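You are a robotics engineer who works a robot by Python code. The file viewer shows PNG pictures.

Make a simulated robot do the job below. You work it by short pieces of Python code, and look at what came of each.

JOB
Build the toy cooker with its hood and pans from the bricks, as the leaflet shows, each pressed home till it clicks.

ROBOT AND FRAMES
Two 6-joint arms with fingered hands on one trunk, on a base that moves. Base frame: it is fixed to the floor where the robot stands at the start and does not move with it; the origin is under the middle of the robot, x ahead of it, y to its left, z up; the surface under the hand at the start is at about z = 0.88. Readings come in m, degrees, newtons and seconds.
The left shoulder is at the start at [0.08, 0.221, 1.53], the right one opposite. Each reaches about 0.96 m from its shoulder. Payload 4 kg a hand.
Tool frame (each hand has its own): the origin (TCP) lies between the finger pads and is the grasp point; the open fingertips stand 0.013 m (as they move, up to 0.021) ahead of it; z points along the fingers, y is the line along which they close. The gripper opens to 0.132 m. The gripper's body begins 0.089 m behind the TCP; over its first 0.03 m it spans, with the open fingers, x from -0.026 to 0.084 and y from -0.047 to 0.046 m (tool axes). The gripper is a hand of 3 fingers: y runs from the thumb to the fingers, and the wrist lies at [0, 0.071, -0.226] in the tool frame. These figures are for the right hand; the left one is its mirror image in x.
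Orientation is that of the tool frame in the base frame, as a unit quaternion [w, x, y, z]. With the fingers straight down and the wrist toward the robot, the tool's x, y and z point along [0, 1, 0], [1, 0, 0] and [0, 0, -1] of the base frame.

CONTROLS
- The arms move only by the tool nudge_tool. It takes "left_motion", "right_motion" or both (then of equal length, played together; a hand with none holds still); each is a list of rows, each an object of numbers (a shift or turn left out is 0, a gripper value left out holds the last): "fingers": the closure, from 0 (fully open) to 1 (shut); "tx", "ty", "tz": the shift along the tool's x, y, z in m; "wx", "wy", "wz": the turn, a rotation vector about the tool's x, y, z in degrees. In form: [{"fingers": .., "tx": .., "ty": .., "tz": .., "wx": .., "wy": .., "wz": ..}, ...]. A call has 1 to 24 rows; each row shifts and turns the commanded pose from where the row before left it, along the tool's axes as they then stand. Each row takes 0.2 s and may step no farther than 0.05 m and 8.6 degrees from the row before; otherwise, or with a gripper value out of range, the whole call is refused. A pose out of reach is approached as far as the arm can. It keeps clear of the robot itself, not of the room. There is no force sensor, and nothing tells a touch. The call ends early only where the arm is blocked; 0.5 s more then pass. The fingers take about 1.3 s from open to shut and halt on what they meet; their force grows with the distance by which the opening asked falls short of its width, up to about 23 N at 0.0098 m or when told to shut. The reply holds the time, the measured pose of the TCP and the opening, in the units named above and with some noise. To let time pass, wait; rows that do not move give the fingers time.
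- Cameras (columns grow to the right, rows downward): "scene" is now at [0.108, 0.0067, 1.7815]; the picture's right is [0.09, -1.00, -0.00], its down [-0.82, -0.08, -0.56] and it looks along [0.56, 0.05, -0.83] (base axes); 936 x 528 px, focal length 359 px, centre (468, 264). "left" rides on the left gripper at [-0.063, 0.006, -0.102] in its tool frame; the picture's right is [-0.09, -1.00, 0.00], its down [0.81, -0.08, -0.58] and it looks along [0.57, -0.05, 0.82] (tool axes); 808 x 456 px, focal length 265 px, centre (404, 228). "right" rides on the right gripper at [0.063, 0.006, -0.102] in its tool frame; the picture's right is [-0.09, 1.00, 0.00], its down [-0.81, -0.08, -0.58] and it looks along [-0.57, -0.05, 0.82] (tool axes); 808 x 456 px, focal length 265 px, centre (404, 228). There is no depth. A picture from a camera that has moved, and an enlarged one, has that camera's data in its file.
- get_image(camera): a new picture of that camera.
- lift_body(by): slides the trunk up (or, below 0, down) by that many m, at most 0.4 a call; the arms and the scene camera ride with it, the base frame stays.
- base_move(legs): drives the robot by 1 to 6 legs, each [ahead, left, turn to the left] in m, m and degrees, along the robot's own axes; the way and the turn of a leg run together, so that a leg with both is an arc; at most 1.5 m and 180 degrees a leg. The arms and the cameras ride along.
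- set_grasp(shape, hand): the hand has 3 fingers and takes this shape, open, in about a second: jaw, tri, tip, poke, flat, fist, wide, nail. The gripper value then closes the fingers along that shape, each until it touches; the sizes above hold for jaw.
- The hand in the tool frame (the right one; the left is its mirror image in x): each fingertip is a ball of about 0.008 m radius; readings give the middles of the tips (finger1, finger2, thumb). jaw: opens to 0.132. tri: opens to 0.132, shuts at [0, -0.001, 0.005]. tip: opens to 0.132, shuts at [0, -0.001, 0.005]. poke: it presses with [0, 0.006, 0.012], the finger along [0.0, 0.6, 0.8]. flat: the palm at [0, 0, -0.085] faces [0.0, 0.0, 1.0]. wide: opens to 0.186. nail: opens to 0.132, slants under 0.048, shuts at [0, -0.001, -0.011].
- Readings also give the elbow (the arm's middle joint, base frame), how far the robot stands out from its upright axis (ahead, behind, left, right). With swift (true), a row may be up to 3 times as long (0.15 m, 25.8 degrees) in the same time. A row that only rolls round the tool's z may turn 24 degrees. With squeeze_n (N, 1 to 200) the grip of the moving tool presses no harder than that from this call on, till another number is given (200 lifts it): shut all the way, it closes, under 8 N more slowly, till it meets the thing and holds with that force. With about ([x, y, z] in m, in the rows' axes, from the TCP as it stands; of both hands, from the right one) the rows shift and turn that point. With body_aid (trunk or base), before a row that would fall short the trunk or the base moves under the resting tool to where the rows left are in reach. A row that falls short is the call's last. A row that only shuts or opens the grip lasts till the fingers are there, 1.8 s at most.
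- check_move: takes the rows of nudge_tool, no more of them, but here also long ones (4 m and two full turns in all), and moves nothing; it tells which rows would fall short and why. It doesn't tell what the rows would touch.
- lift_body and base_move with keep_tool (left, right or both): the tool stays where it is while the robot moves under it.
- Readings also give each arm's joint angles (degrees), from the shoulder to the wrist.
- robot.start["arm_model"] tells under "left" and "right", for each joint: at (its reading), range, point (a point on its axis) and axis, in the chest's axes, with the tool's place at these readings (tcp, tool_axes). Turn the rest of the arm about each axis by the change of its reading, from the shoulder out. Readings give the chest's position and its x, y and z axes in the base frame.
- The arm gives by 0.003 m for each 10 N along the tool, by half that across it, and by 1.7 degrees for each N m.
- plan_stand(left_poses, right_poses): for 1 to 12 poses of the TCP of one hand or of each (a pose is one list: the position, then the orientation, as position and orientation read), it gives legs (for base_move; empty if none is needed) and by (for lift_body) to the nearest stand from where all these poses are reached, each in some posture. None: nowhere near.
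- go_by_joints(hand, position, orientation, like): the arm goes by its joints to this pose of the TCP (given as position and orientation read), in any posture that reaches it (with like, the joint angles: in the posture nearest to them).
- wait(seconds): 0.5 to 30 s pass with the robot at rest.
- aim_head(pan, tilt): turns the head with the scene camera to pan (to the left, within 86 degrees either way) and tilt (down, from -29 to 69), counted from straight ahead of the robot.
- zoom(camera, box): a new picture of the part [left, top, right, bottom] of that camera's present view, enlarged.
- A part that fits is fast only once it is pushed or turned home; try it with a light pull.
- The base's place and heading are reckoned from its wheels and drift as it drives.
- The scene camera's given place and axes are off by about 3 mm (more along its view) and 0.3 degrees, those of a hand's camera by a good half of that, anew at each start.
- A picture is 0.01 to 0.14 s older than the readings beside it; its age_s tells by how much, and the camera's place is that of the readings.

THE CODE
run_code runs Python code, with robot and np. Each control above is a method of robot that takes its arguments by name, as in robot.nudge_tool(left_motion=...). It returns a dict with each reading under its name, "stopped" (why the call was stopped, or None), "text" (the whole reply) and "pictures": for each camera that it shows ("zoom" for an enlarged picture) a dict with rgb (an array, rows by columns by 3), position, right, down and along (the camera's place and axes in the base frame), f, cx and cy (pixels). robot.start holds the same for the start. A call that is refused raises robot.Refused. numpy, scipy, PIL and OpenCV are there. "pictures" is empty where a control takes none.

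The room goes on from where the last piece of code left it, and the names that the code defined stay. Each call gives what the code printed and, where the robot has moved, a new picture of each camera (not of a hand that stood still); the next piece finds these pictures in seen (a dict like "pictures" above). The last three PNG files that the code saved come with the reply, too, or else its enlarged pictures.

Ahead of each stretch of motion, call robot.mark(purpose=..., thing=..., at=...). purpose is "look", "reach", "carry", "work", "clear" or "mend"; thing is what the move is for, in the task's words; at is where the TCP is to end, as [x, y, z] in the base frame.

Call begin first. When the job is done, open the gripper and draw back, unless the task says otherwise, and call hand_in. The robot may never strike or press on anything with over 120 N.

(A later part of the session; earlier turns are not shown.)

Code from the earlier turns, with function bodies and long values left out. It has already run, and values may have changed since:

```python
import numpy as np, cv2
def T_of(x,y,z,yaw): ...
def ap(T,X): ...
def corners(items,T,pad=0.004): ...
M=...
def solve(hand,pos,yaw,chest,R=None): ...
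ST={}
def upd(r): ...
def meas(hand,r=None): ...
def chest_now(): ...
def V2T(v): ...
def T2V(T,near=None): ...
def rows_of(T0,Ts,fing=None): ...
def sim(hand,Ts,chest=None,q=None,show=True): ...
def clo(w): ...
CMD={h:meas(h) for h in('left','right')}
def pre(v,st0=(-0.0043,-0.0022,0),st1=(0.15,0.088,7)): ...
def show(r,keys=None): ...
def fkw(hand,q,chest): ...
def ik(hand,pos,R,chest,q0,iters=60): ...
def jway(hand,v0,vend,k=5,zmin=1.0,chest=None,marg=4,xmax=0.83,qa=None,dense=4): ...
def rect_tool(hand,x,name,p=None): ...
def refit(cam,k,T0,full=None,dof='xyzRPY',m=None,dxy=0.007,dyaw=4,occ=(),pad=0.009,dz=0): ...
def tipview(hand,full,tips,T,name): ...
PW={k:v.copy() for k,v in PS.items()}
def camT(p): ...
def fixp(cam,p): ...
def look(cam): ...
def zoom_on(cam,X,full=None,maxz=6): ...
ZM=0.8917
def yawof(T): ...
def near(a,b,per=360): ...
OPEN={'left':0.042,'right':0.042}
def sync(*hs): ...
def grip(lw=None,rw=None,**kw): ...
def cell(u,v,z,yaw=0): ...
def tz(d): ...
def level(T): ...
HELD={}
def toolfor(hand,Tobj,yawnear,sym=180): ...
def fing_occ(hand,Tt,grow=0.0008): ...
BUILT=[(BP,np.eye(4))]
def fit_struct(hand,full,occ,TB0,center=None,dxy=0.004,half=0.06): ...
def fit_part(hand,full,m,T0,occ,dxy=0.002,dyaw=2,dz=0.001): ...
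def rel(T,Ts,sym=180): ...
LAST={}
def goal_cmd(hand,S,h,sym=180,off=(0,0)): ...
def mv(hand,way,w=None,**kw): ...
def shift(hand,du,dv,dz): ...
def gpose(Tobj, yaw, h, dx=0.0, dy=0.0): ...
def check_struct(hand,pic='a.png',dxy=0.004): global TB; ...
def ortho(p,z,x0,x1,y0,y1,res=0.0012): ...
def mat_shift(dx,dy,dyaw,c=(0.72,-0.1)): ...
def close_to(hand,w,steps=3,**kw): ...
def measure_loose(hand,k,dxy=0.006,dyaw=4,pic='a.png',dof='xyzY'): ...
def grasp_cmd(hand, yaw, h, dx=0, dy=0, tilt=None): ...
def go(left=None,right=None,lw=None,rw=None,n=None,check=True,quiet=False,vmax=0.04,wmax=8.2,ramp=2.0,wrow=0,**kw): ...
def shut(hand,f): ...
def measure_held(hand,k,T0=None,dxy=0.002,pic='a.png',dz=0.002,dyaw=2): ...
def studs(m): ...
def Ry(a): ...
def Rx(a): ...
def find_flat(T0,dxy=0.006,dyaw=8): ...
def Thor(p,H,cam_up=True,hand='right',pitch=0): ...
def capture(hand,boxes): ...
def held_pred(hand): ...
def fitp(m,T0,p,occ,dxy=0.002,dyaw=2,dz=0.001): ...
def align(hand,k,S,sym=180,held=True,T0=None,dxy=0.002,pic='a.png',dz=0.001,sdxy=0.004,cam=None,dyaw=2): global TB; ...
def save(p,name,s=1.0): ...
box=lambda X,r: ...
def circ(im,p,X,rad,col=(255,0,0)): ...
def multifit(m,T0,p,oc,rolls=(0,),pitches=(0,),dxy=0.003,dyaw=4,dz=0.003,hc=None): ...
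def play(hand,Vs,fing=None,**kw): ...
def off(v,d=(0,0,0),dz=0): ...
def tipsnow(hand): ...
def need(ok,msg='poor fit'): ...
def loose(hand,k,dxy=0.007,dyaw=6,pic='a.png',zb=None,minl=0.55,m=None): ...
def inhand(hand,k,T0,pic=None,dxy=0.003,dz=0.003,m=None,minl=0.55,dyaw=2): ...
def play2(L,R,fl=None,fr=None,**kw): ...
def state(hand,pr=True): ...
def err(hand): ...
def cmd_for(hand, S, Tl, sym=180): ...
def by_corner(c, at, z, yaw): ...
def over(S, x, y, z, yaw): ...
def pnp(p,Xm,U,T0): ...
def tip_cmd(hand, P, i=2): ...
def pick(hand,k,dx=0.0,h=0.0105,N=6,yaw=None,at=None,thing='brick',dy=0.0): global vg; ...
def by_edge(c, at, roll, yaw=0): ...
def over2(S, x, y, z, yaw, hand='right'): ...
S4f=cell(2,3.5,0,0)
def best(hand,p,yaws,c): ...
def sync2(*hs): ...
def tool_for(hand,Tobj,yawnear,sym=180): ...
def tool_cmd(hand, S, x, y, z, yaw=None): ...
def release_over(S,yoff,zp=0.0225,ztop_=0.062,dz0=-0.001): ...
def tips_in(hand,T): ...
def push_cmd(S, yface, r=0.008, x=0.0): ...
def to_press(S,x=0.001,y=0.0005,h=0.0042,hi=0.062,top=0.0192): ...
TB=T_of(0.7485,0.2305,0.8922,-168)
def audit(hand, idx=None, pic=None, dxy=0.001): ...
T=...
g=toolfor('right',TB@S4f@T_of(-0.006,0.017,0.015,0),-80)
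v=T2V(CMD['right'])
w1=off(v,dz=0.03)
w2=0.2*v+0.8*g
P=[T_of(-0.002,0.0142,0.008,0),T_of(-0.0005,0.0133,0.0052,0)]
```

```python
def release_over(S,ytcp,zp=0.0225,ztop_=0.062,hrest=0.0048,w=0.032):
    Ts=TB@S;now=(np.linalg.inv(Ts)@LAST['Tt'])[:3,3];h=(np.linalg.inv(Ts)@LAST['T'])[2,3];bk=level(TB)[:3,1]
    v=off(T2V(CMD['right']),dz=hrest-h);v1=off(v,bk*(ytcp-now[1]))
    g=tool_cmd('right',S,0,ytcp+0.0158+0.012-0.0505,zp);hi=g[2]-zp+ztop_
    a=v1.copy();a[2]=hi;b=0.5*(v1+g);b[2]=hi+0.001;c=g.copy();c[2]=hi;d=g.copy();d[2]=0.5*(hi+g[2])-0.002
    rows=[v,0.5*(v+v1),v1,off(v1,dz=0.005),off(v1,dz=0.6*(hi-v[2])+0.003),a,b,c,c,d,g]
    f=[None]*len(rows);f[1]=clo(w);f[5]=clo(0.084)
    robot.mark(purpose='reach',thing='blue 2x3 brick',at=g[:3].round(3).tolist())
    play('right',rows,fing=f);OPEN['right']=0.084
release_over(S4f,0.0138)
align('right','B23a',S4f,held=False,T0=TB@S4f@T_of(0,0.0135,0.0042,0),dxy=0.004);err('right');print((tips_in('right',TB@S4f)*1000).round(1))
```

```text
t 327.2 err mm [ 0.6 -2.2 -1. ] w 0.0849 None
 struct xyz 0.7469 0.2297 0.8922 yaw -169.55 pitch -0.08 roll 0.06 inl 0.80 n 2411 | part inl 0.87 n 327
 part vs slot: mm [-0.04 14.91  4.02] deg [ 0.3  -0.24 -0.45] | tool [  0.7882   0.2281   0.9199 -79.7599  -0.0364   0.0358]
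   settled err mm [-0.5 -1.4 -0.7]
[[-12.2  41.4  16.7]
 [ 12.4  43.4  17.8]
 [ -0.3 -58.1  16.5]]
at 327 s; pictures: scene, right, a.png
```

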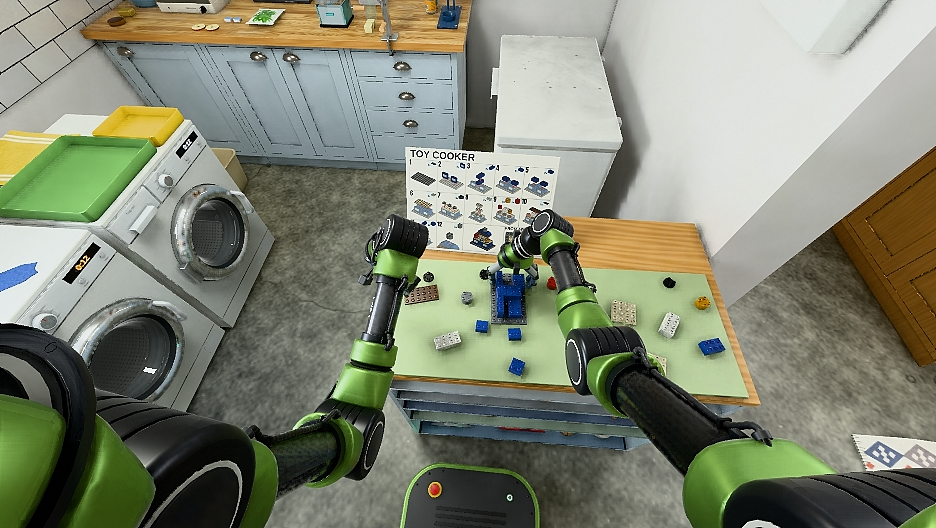

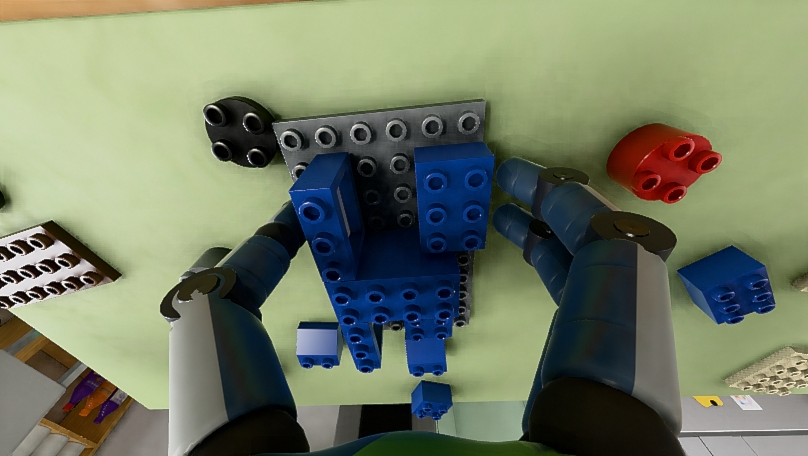

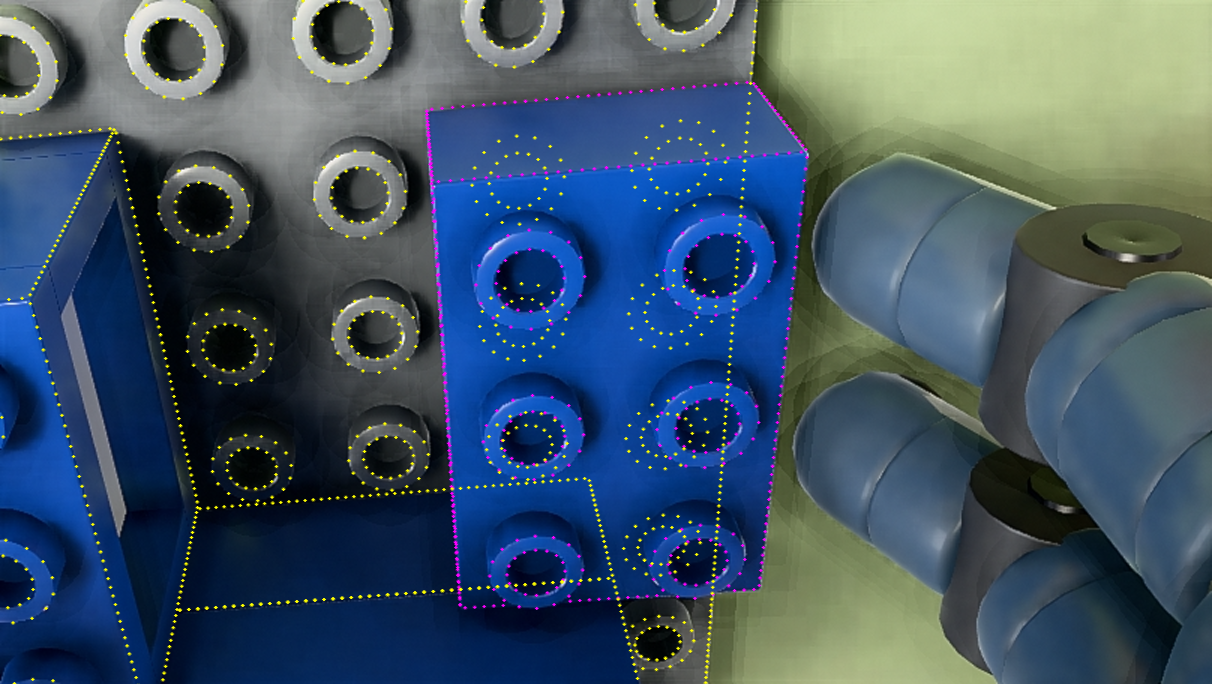

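```python
def push_cmd(S,yface,r=0.008,x=0.0,a=0.0):
    Ts=TB@S;t=np.array(ST['right_fingertips'][:2])
    yaw=yawof(TB)+90+a;z=(np.linalg.inv(Ts)@LAST['Tt'])[2,3]
    Tg=V2T(over(S,0,0,z,yaw));m=ap(np.linalg.inv(Ts)@Tg,t).mean(0)
    return tool_cmd('right',S,x-m[0],yface+r-m[1],z,yaw)
robot.mark(purpose='work',thing='blue 2x3 brick',at=push_cmd(S4f,0.0158)[:3].round(3).tolist())
v=T2V(CMD['right']);g=push_cmd(S4f,0.0158+0.003,x=0.0005,a=-1.5);g1=push_cmd(S4f,0.0158+0.015,x=0.0,a=-1.5)
play('right',[g1,0.5*(g1+g),g])
align('right','B23a',S4f,held=False,T0=TB@S4f@T_of(0,0.004,0.0042,0),dxy=0.004);err('right');print((tips_in('right',TB@S4f)*1000).round(1))
```

```text
t 328.3 err mm [ 1.3 -0.8 -2. ] w 0.0853 None
 struct xyz 0.7469 0.2342 0.8914 yaw -169.73 pitch 0.01 roll -0.72 inl 0.25 n 2318 | part inl 0.85 n 327
 part vs slot: mm [-1.81  8.17  4.95] deg [0.74 0.   2.21] | tool [  0.7892   0.2446   0.9188 -80.8712  -0.0389  -0.0745]
   settled err mm [ 2.6 -0.5 -1.7]
[[-14.2  31.4  18. ]
 [  9.5  31.9  17.7]
 [ -4.3 -70.   15.4]]
at 328 s; pictures: scene, right, a.png
```

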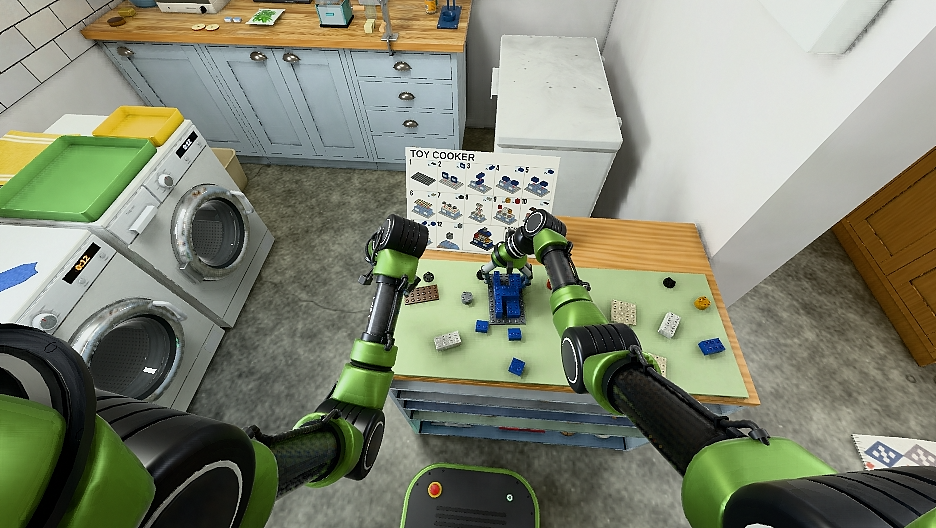

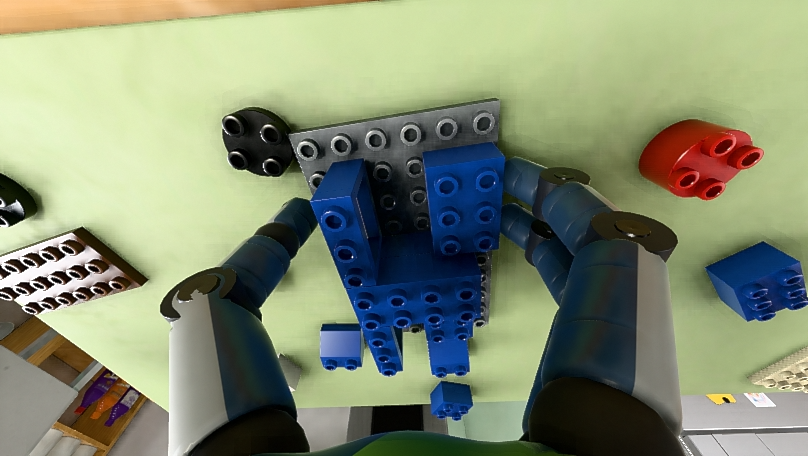

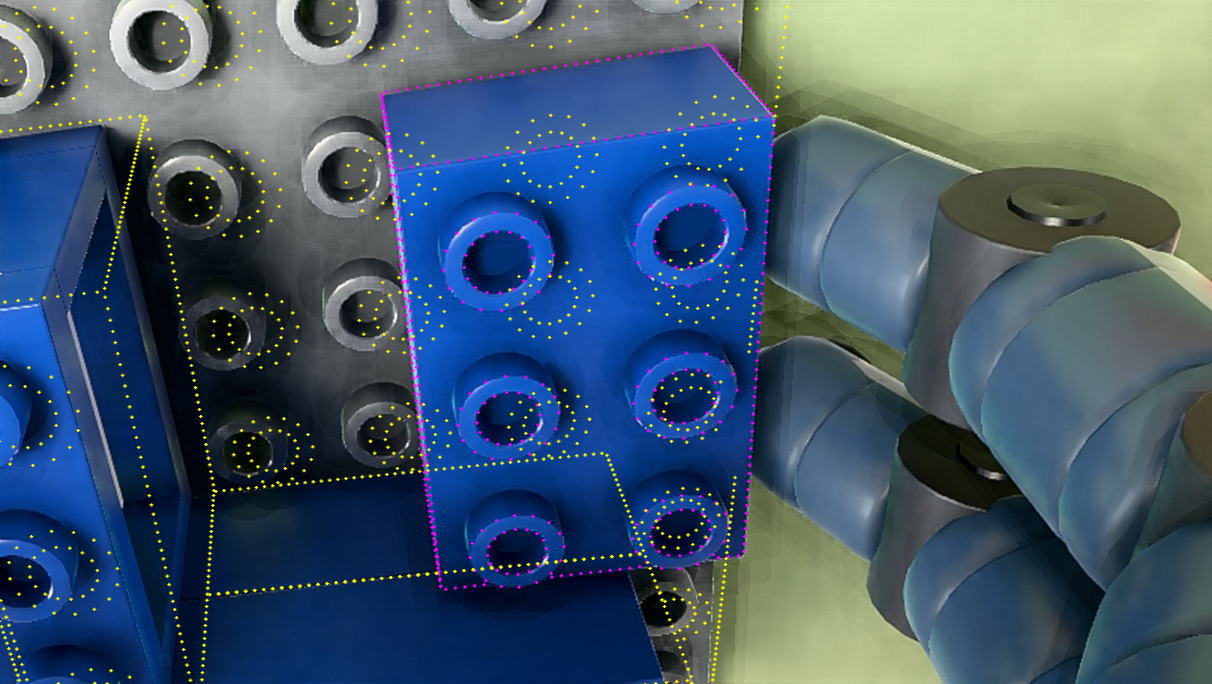

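```python
T23=LAST['T'].copy()
TB=T_of(0.7468,0.2355,0.8920,-167.5)
check_struct('right',pic=None,dxy=0.005)
align('right','B23a',S4f,held=False,T0=T23,dxy=0.001);print((tips_in('right',TB@S4f)*1000).round(1))
```

```text
struct xyz 0.7472 0.2363 0.8918 yaw -167.44 pitch 0.03 roll 0.00 inl 0.69 n 1922
 struct xyz 0.7472 0.2363 0.8918 yaw -167.45 pitch 0.03 roll -0.00 inl 0.80 n 2371 | part inl 0.85 n 327
 part vs slot: mm [-0.08 11.89  4.2 ] deg [ 0.01 -0.04 -0.09] | tool [  0.7892   0.2446   0.9188 -80.8712  -0.0389  -0.0745]
[[-11.6  35.7  17. ]
 [ 12.1  35.3  16.7]
 [ -5.8 -66.   15.7]]
at 328 s; pictures: a.png
```

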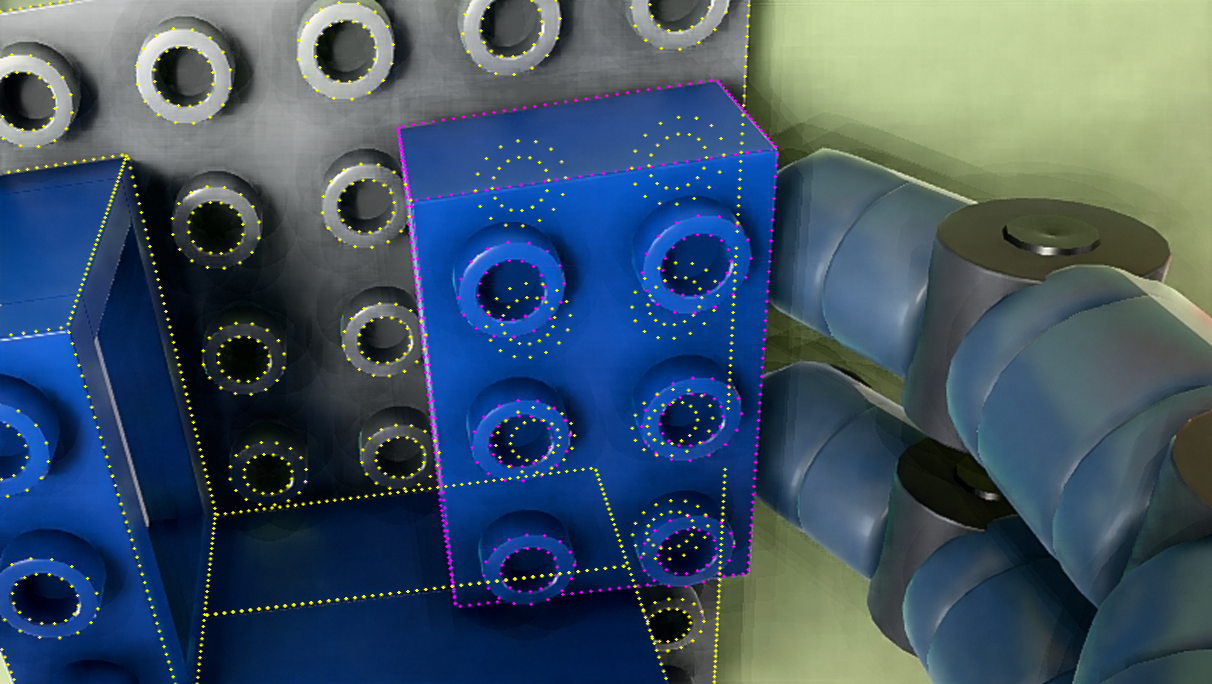

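```python
T=LAST['T'];h0=(np.linalg.inv(TB@S4f)@T)[2,3]
P=[T_of(-0.0005,0.0095,h0+0.0006,2.0),T_of(-0.0003,0.006,h0+0.001,1.0)]
play('right',[cmd_for('right',S4f,p_) for p_ in P])
T23=TB@S4f@T_of(0,0.006,0.0042,1)
check_struct('right',pic=None,dxy=0.007)
align('right','B23a',S4f,held=False,T0=T23,dxy=0.003);err('right');print((tips_in('right',TB@S4f)*1000).round(1))
```

```text
t 329.0 err mm [ 1.2 -2.1 -0.3] w 0.0853 None
 struct xyz 0.7461 0.2359 0.8936 yaw -167.35 pitch -0.09 roll 0.05 inl 0.67 n 1908
 struct xyz 0.7461 0.2360 0.8936 yaw -167.37 pitch -0.10 roll 0.04 inl 0.78 n 2348 | part inl 0.87 n 327
 part vs slot: mm [-0.06  4.83  4.17] deg [-0.06 -0.06 -0.79] | tool [  0.7855   0.2504   0.9215 -79.8337  -0.1085   0.112 ]
   settled err mm [ 0.5 -0.3 -0. ]
[[-11.3  29.1  18. ]
 [ 12.6  27.9  17.1]
 [ -3.7 -72.5  16.7]]
at 329 s; pictures: scene, right, a.png
```

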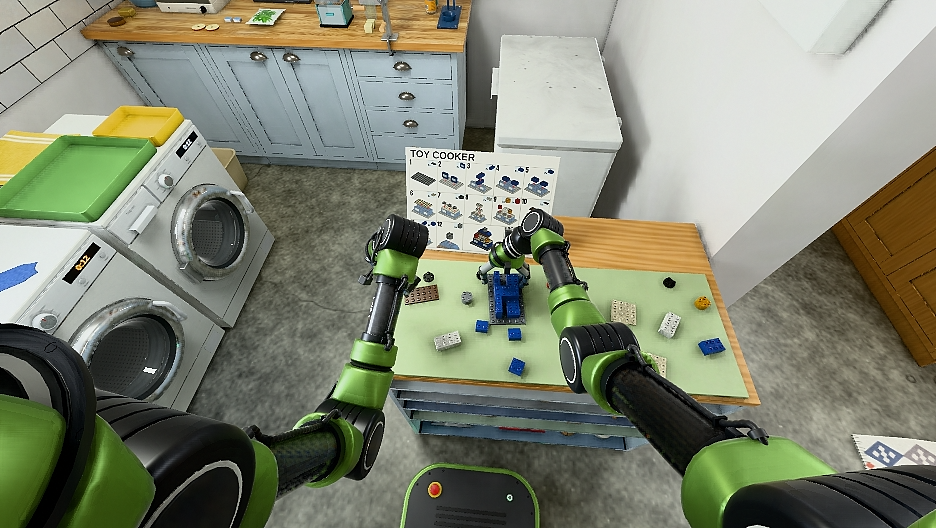

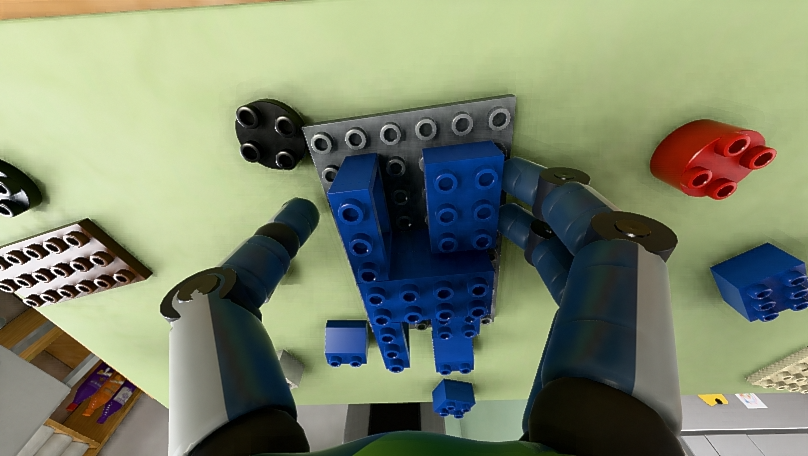

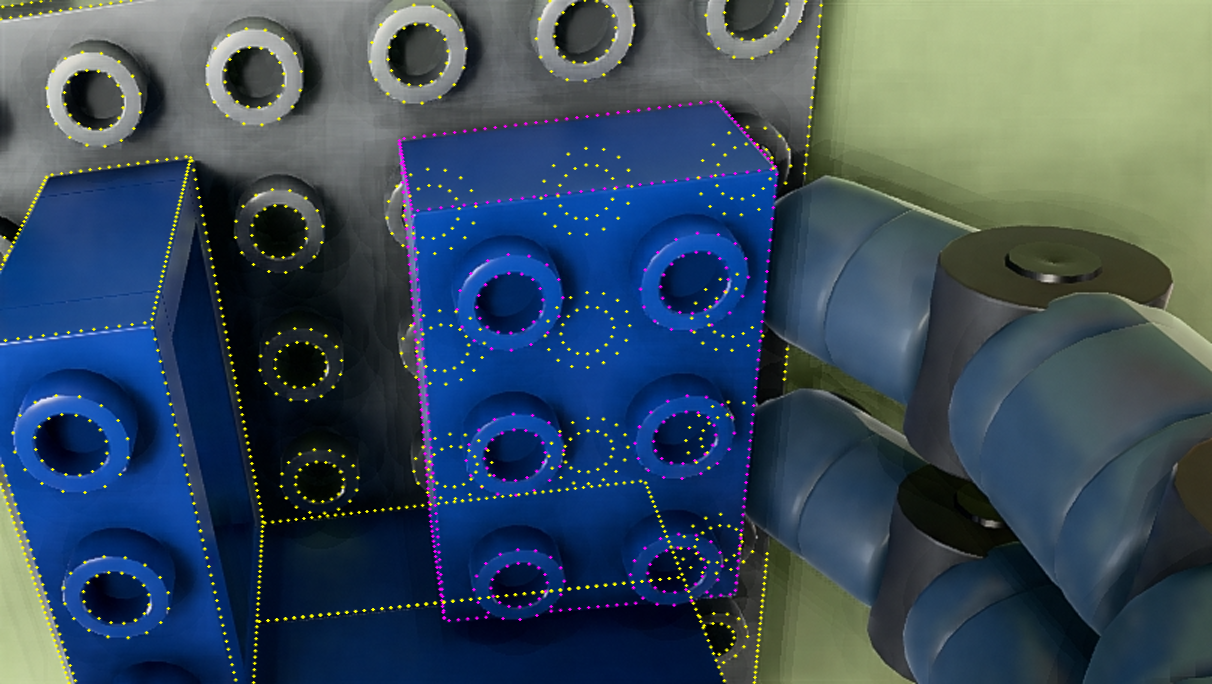

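```python
T=LAST['T'];h0=(np.linalg.inv(TB@S4f)@T)[2,3]
P=[T_of(0.0,0.0025,h0+0.0004,0),T_of(0.0001,0.0007,h0+0.0007,0.2)]
play('right',[cmd_for('right',S4f,p_) for p_ in P])
align('right','B23a',S4f,held=False,T0=TB@S4f@T_of(0,0.0007,0.0042,0),dxy=0.003);err('right');print((tips_in('right',TB@S4f)*1000).round(1))
```

```text
t 329.8 err mm [ 0.6 -0.5 -0.7] w 0.0853 None
 struct xyz 0.7450 0.2359 0.8919 yaw -167.29 pitch -0.03 roll -0.01 inl 0.78 n 2332 | part inl 0.89 n 328
 part vs slot: mm [0.5  1.27 3.86] deg [-0.57 -0.35 -0.04] | tool [  0.7821   0.2535   0.9198 -78.9151  -0.0143  -0.2357]
   settled err mm [-1.3 -1.2 -2.4]
[[-10.5  25.5  18. ]
 [ 13.4  24.6  17. ]
 [ -1.5 -76.   16.6]]
at 330 s; pictures: scene, right, a.png
```

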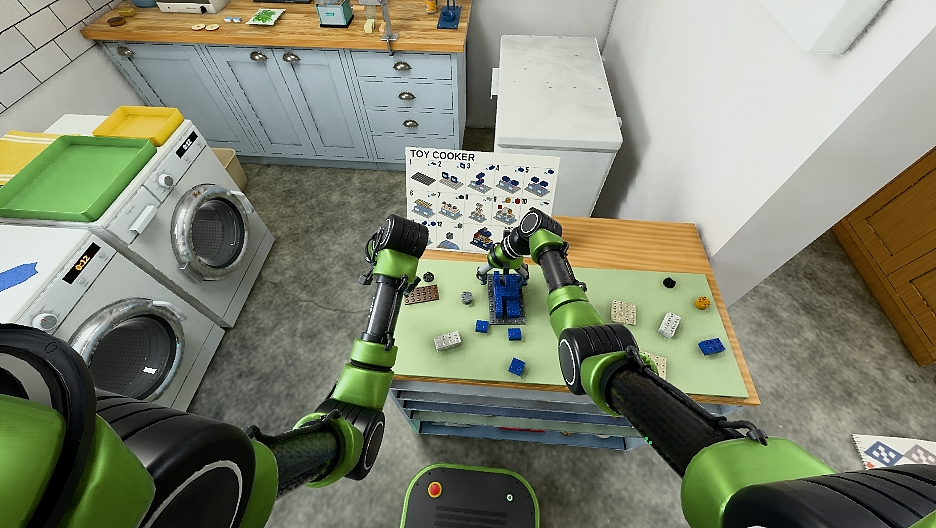

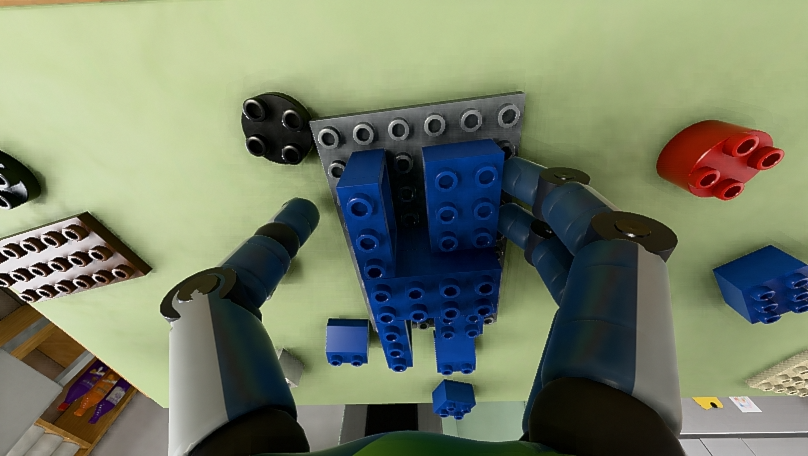

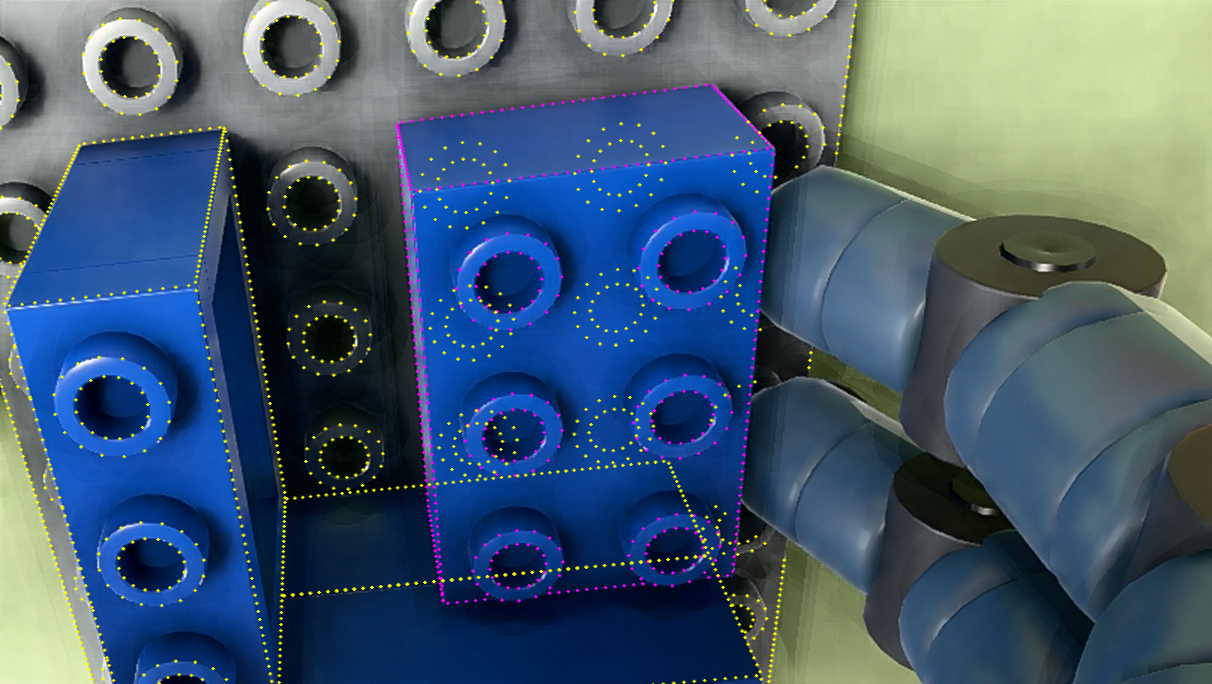

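```python
def to_press(S,x=0.0,y=0.0005,h=0.0042,hi=0.064,top=0.0192,nudge=0.0):
    v=T2V(CMD['right']);bk=level(TB)[:3,1];back=bk*0.003
    g=tool_cmd('right',S,x,y,top+0.00445+0.0125+h);zhi=g[2]-(top+0.00445+0.0125+h)+hi
    b=off(v,back);b[2]=zhi;d=g.copy();d[2]=zhi
    rows=([off(v,-bk*nudge,dz=0.0003)] if nudge else [])+[off(v,back*0.7,dz=0.006),off(v,back,dz=0.6*(zhi-v[2])),b]
    n=len(rows);rows+=[b+(d-b)*s for s in (0.15,0.4,0.65,0.88,1.0)]+[off(g,dz=0.5*(zhi-g[2])+0.002),off(g,dz=0.005)]
    f=[None]*len(rows);f[n-1]=clo(0.003);OPEN['right']=0.003
    return rows,f,g
rows,f,g=to_press(S4f,x=-0.001,nudge=0.001)
robot.mark(purpose='work',thing='blue 2x3 brick',at=off(g,dz=-0.004)[:3].round(3).tolist())
play('right',rows,fing=f,squeeze_n=200)
align('right','B23a',S4f,held=False,T0=TB@S4f@T_of(0,0.000,0.004,0),dxy=0.002,dz=0.002);err('right');print((tips_in('right',TB@S4f)*1000).round(1))
```

```text
t 332.5 err mm [-0.5 -1.2 -1.2] w 0.0212 None
 struct xyz 0.7456 0.2353 0.8934 yaw -167.36 pitch -0.08 roll 0.05 inl 0.82 n 1963 | part inl 0.63 n 274
 part vs slot: mm [0.2  0.18 3.49] deg [ 0.26 -0.51  0.08] | tool [  0.7884   0.2282   0.9463 -77.4162  -0.153    0.15  ]
   settled err mm [-1.6 -2.   1. ]
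[[-12.6  18.9  41.5]
 [ 12.   20.9  43.3]
 [  0.  -19.5  42.3]]
at 333 s; pictures: scene, right, a.png
```

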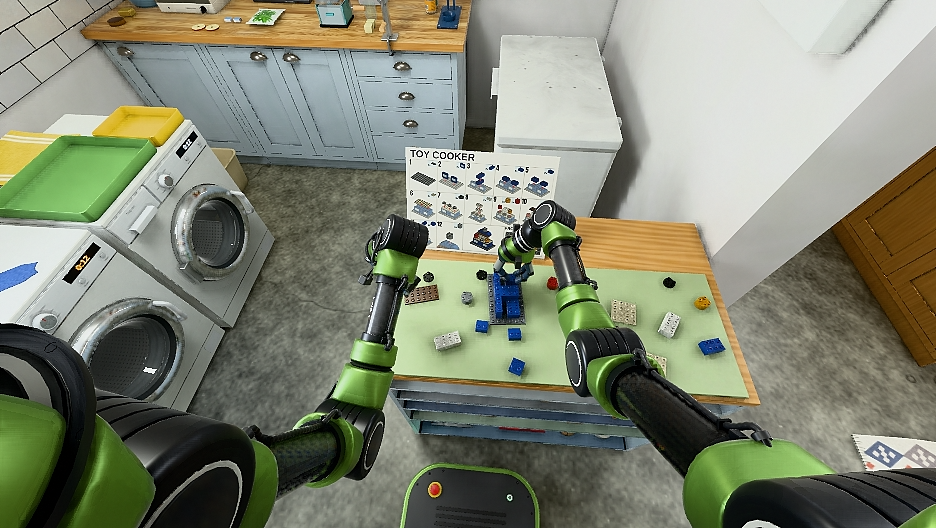

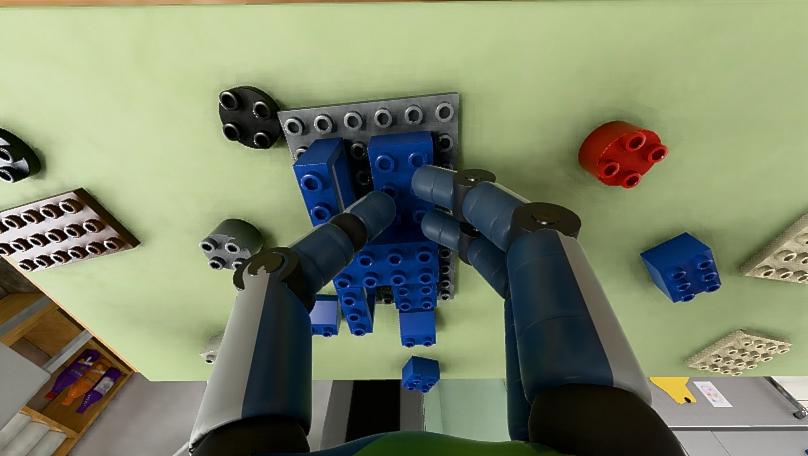

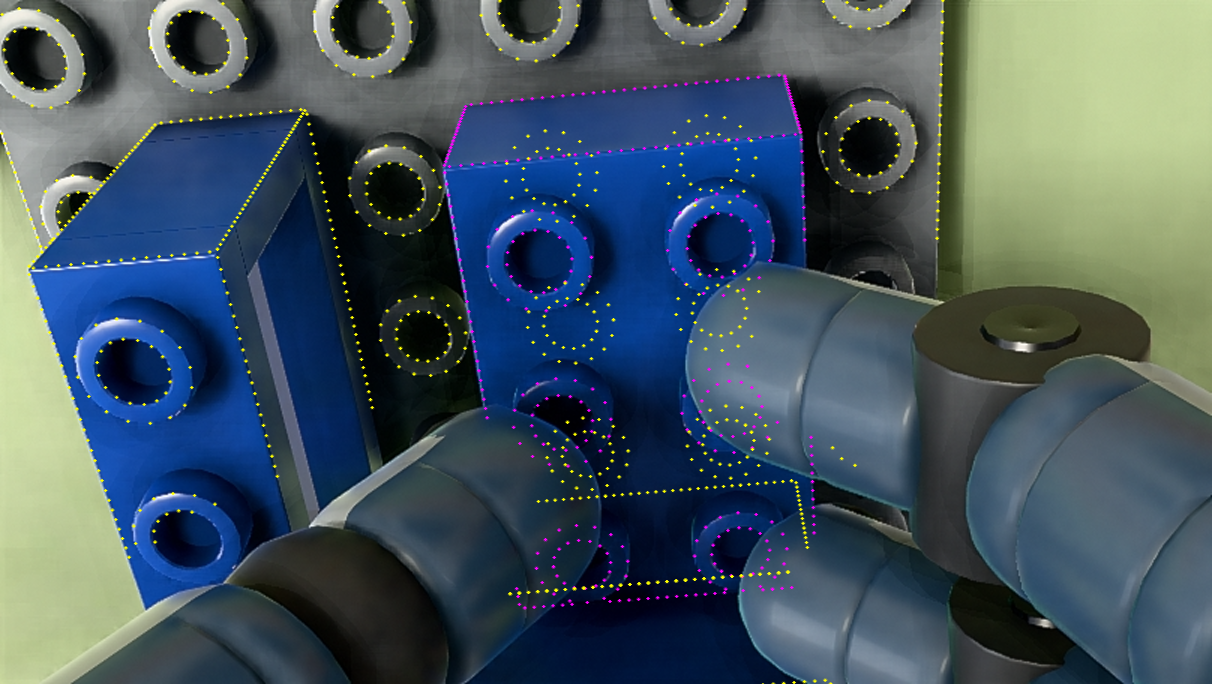

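```python
def press(S,top=0.0192,x=0.0,y=0.0,over_=0.014,out=(0,0,0.012),hand='right',yaw=None):
    g0=tool_cmd(hand,S,x,y,top+0.00445+0.0125,yaw)
    play(hand,[off(g0,dz=0.004),off(g0,dz=-0.003),off(g0,dz=-over_*0.7),off(g0,dz=-over_),off(g0,dz=-over_),off(g0,dz=-0.003),off(g0,out)]);return g0
grip(rw=0.003)
g0=press(S4f,x=-0.001)
align('right','B23a',S4f,held=False,T0=TB@S4f@T_of(0,0.000,0.0005,0),dxy=0.002,dz=0.003);err('right');print((tips_in('right',TB@S4f)*1000).round(1))
```

```text
t 333.7 right w 0.0025 tips [[0.0116, 0.0088, 0.0047], [-0.0125, 0.01, 0.0045], [-0.0003, -0.0115, 0.0044]] pos [0.7894, 0.229, 0.9442] None
 t 335.9 err mm [-2.  -1.4 -1.3] w 0.0014 None
 struct xyz 0.7474 0.2361 0.8914 yaw -167.38 pitch 0.07 roll 0.02 inl 0.82 n 1923 | part inl 0.88 n 148
 part vs slot: mm [-0.05  0.05  0.93] deg [ 0.07 -0.65 -0.16] | tool [  0.7901   0.2293   0.9448 -77.3933   0.0687  -0.1619]
   settled err mm [-0.6 -1.3 -1.3]
[[-11.9   8.7  43. ]
 [ 12.    9.   42.7]
 [ -0.6 -10.   43.3]]
at 336 s; pictures: scene, right, a.png
```

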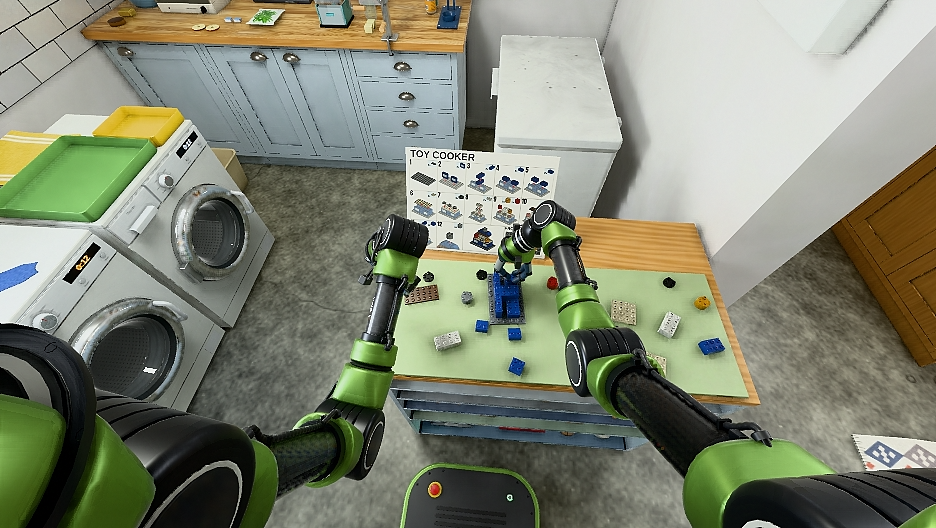

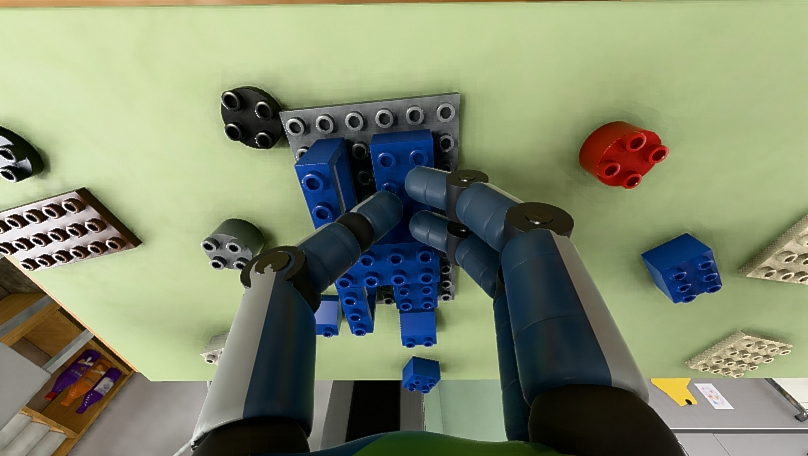

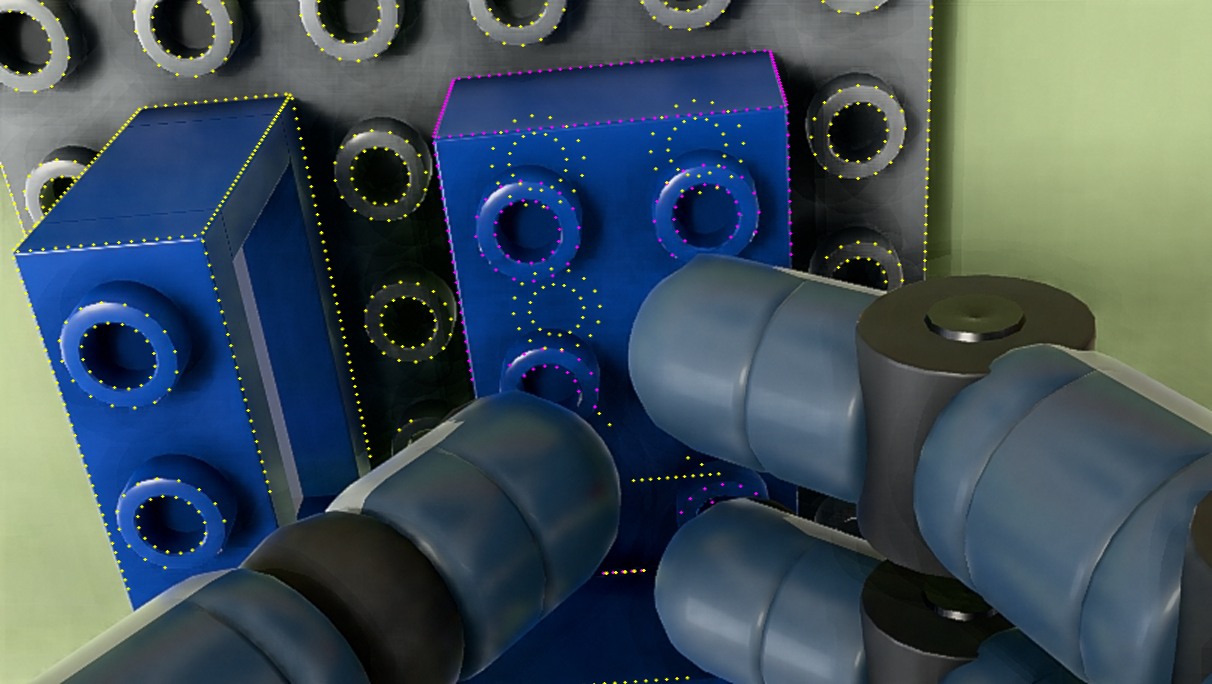

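```python
g0=press(S4f,x=0.001,y=-0.001,over_=0.018,out=(0.0,0.0,0.014))
align('right','B23a',S4f,held=False,T0=TB@S4f@T_of(0,0.000,0.0005,0),dxy=0.002,dz=0.003);err('right');print((tips_in('right',TB@S4f)*1000).round(1))
```

```text
t 338.0 err mm [ 2.4 -2.2 -0.4] w 0.0022 None
 struct xyz 0.7467 0.2356 0.8923 yaw -167.41 pitch -0.07 roll 0.04 inl 0.82 n 1940 | part inl 0.84 n 159
 part vs slot: mm [0.01 0.07 0.61] deg [ 0.16 -0.58 -0.19] | tool [  0.7904   0.2293   0.9478 -77.3773   0.0343  -0.0533]
   settled err mm [ 1.2 -1.9 -0.7]
[[-13.2   9.3  44.9]
 [ 11.    9.6  45.2]
 [ -0.9 -11.6  46. ]]
at 338 s; pictures: scene, a.png
```

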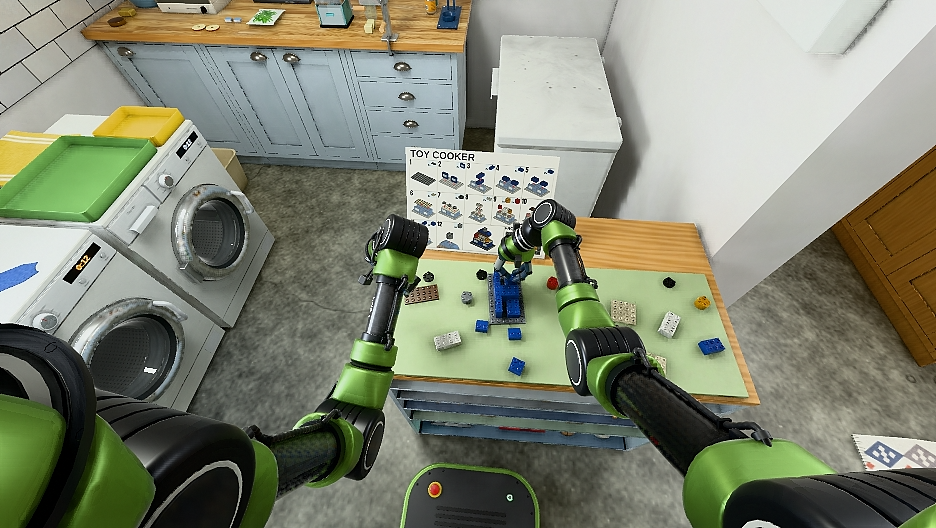

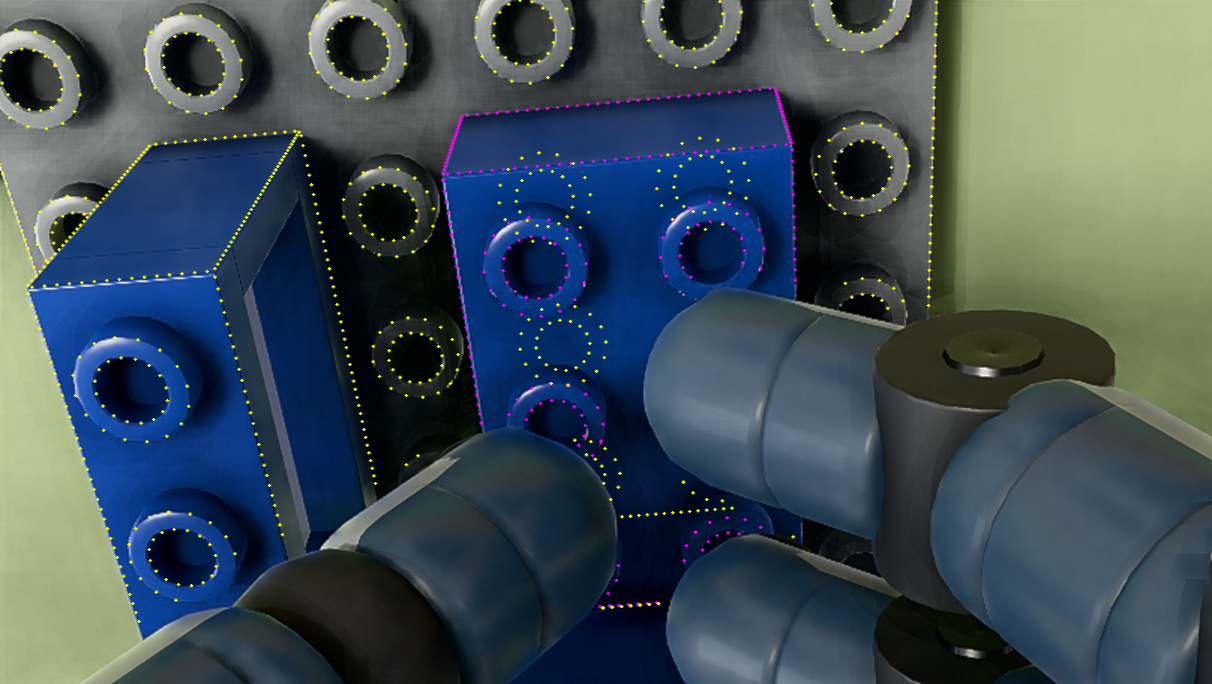

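```python
BUILT.append((M['B23'],S4f))
g=gpose(PW['B23c'],yawof(PW['B23c'])-90,0.0105);print(g)
robot.mark(purpose='reach',thing='blue 2x3 brick',at=g[:3].round(3).tolist())
v=T2V(CMD['right']);w1=0.93*v+0.07*g;w1[2]=0.968;w2=0.1*v+0.9*g;w2[2]=0.958
mv('right',[w1,w2,off(g,dz=0.024)],w=0.042,wrow=3,vmax=0.048)
T=loose('right','B23c',dxy=0.007,dyaw=4,minl=0.6);err('right')
full=LAST['full'];p=zoom_on('right',corners(BUILT,TB,0.0),full);save(p,'b.png',1.6)
```

```text
[   0.7093       -0.3008        0.9072     -156.64269849    0.            0.        ]
 t 341.8 right 13 rows; meas [   0.7078   -0.3026    0.9276 -156.5857    0.3802    0.1615] err mm [-1.5 -1.8 -3.6] w 0.0411 chest z 1.525
  B23c xyz 0.7090 -0.2985 0.8898 yaw -66.86 pitch 0.00 roll 0.00 | tool xyz -0.0028 -0.0024 0.0367 yaw 0.21 pitch 0.24 roll 179.83 inl 0.81
   settled err mm [-1.5 -1.5 -4.7]
at 342 s; pictures: scene, right, a.png, b.png
```

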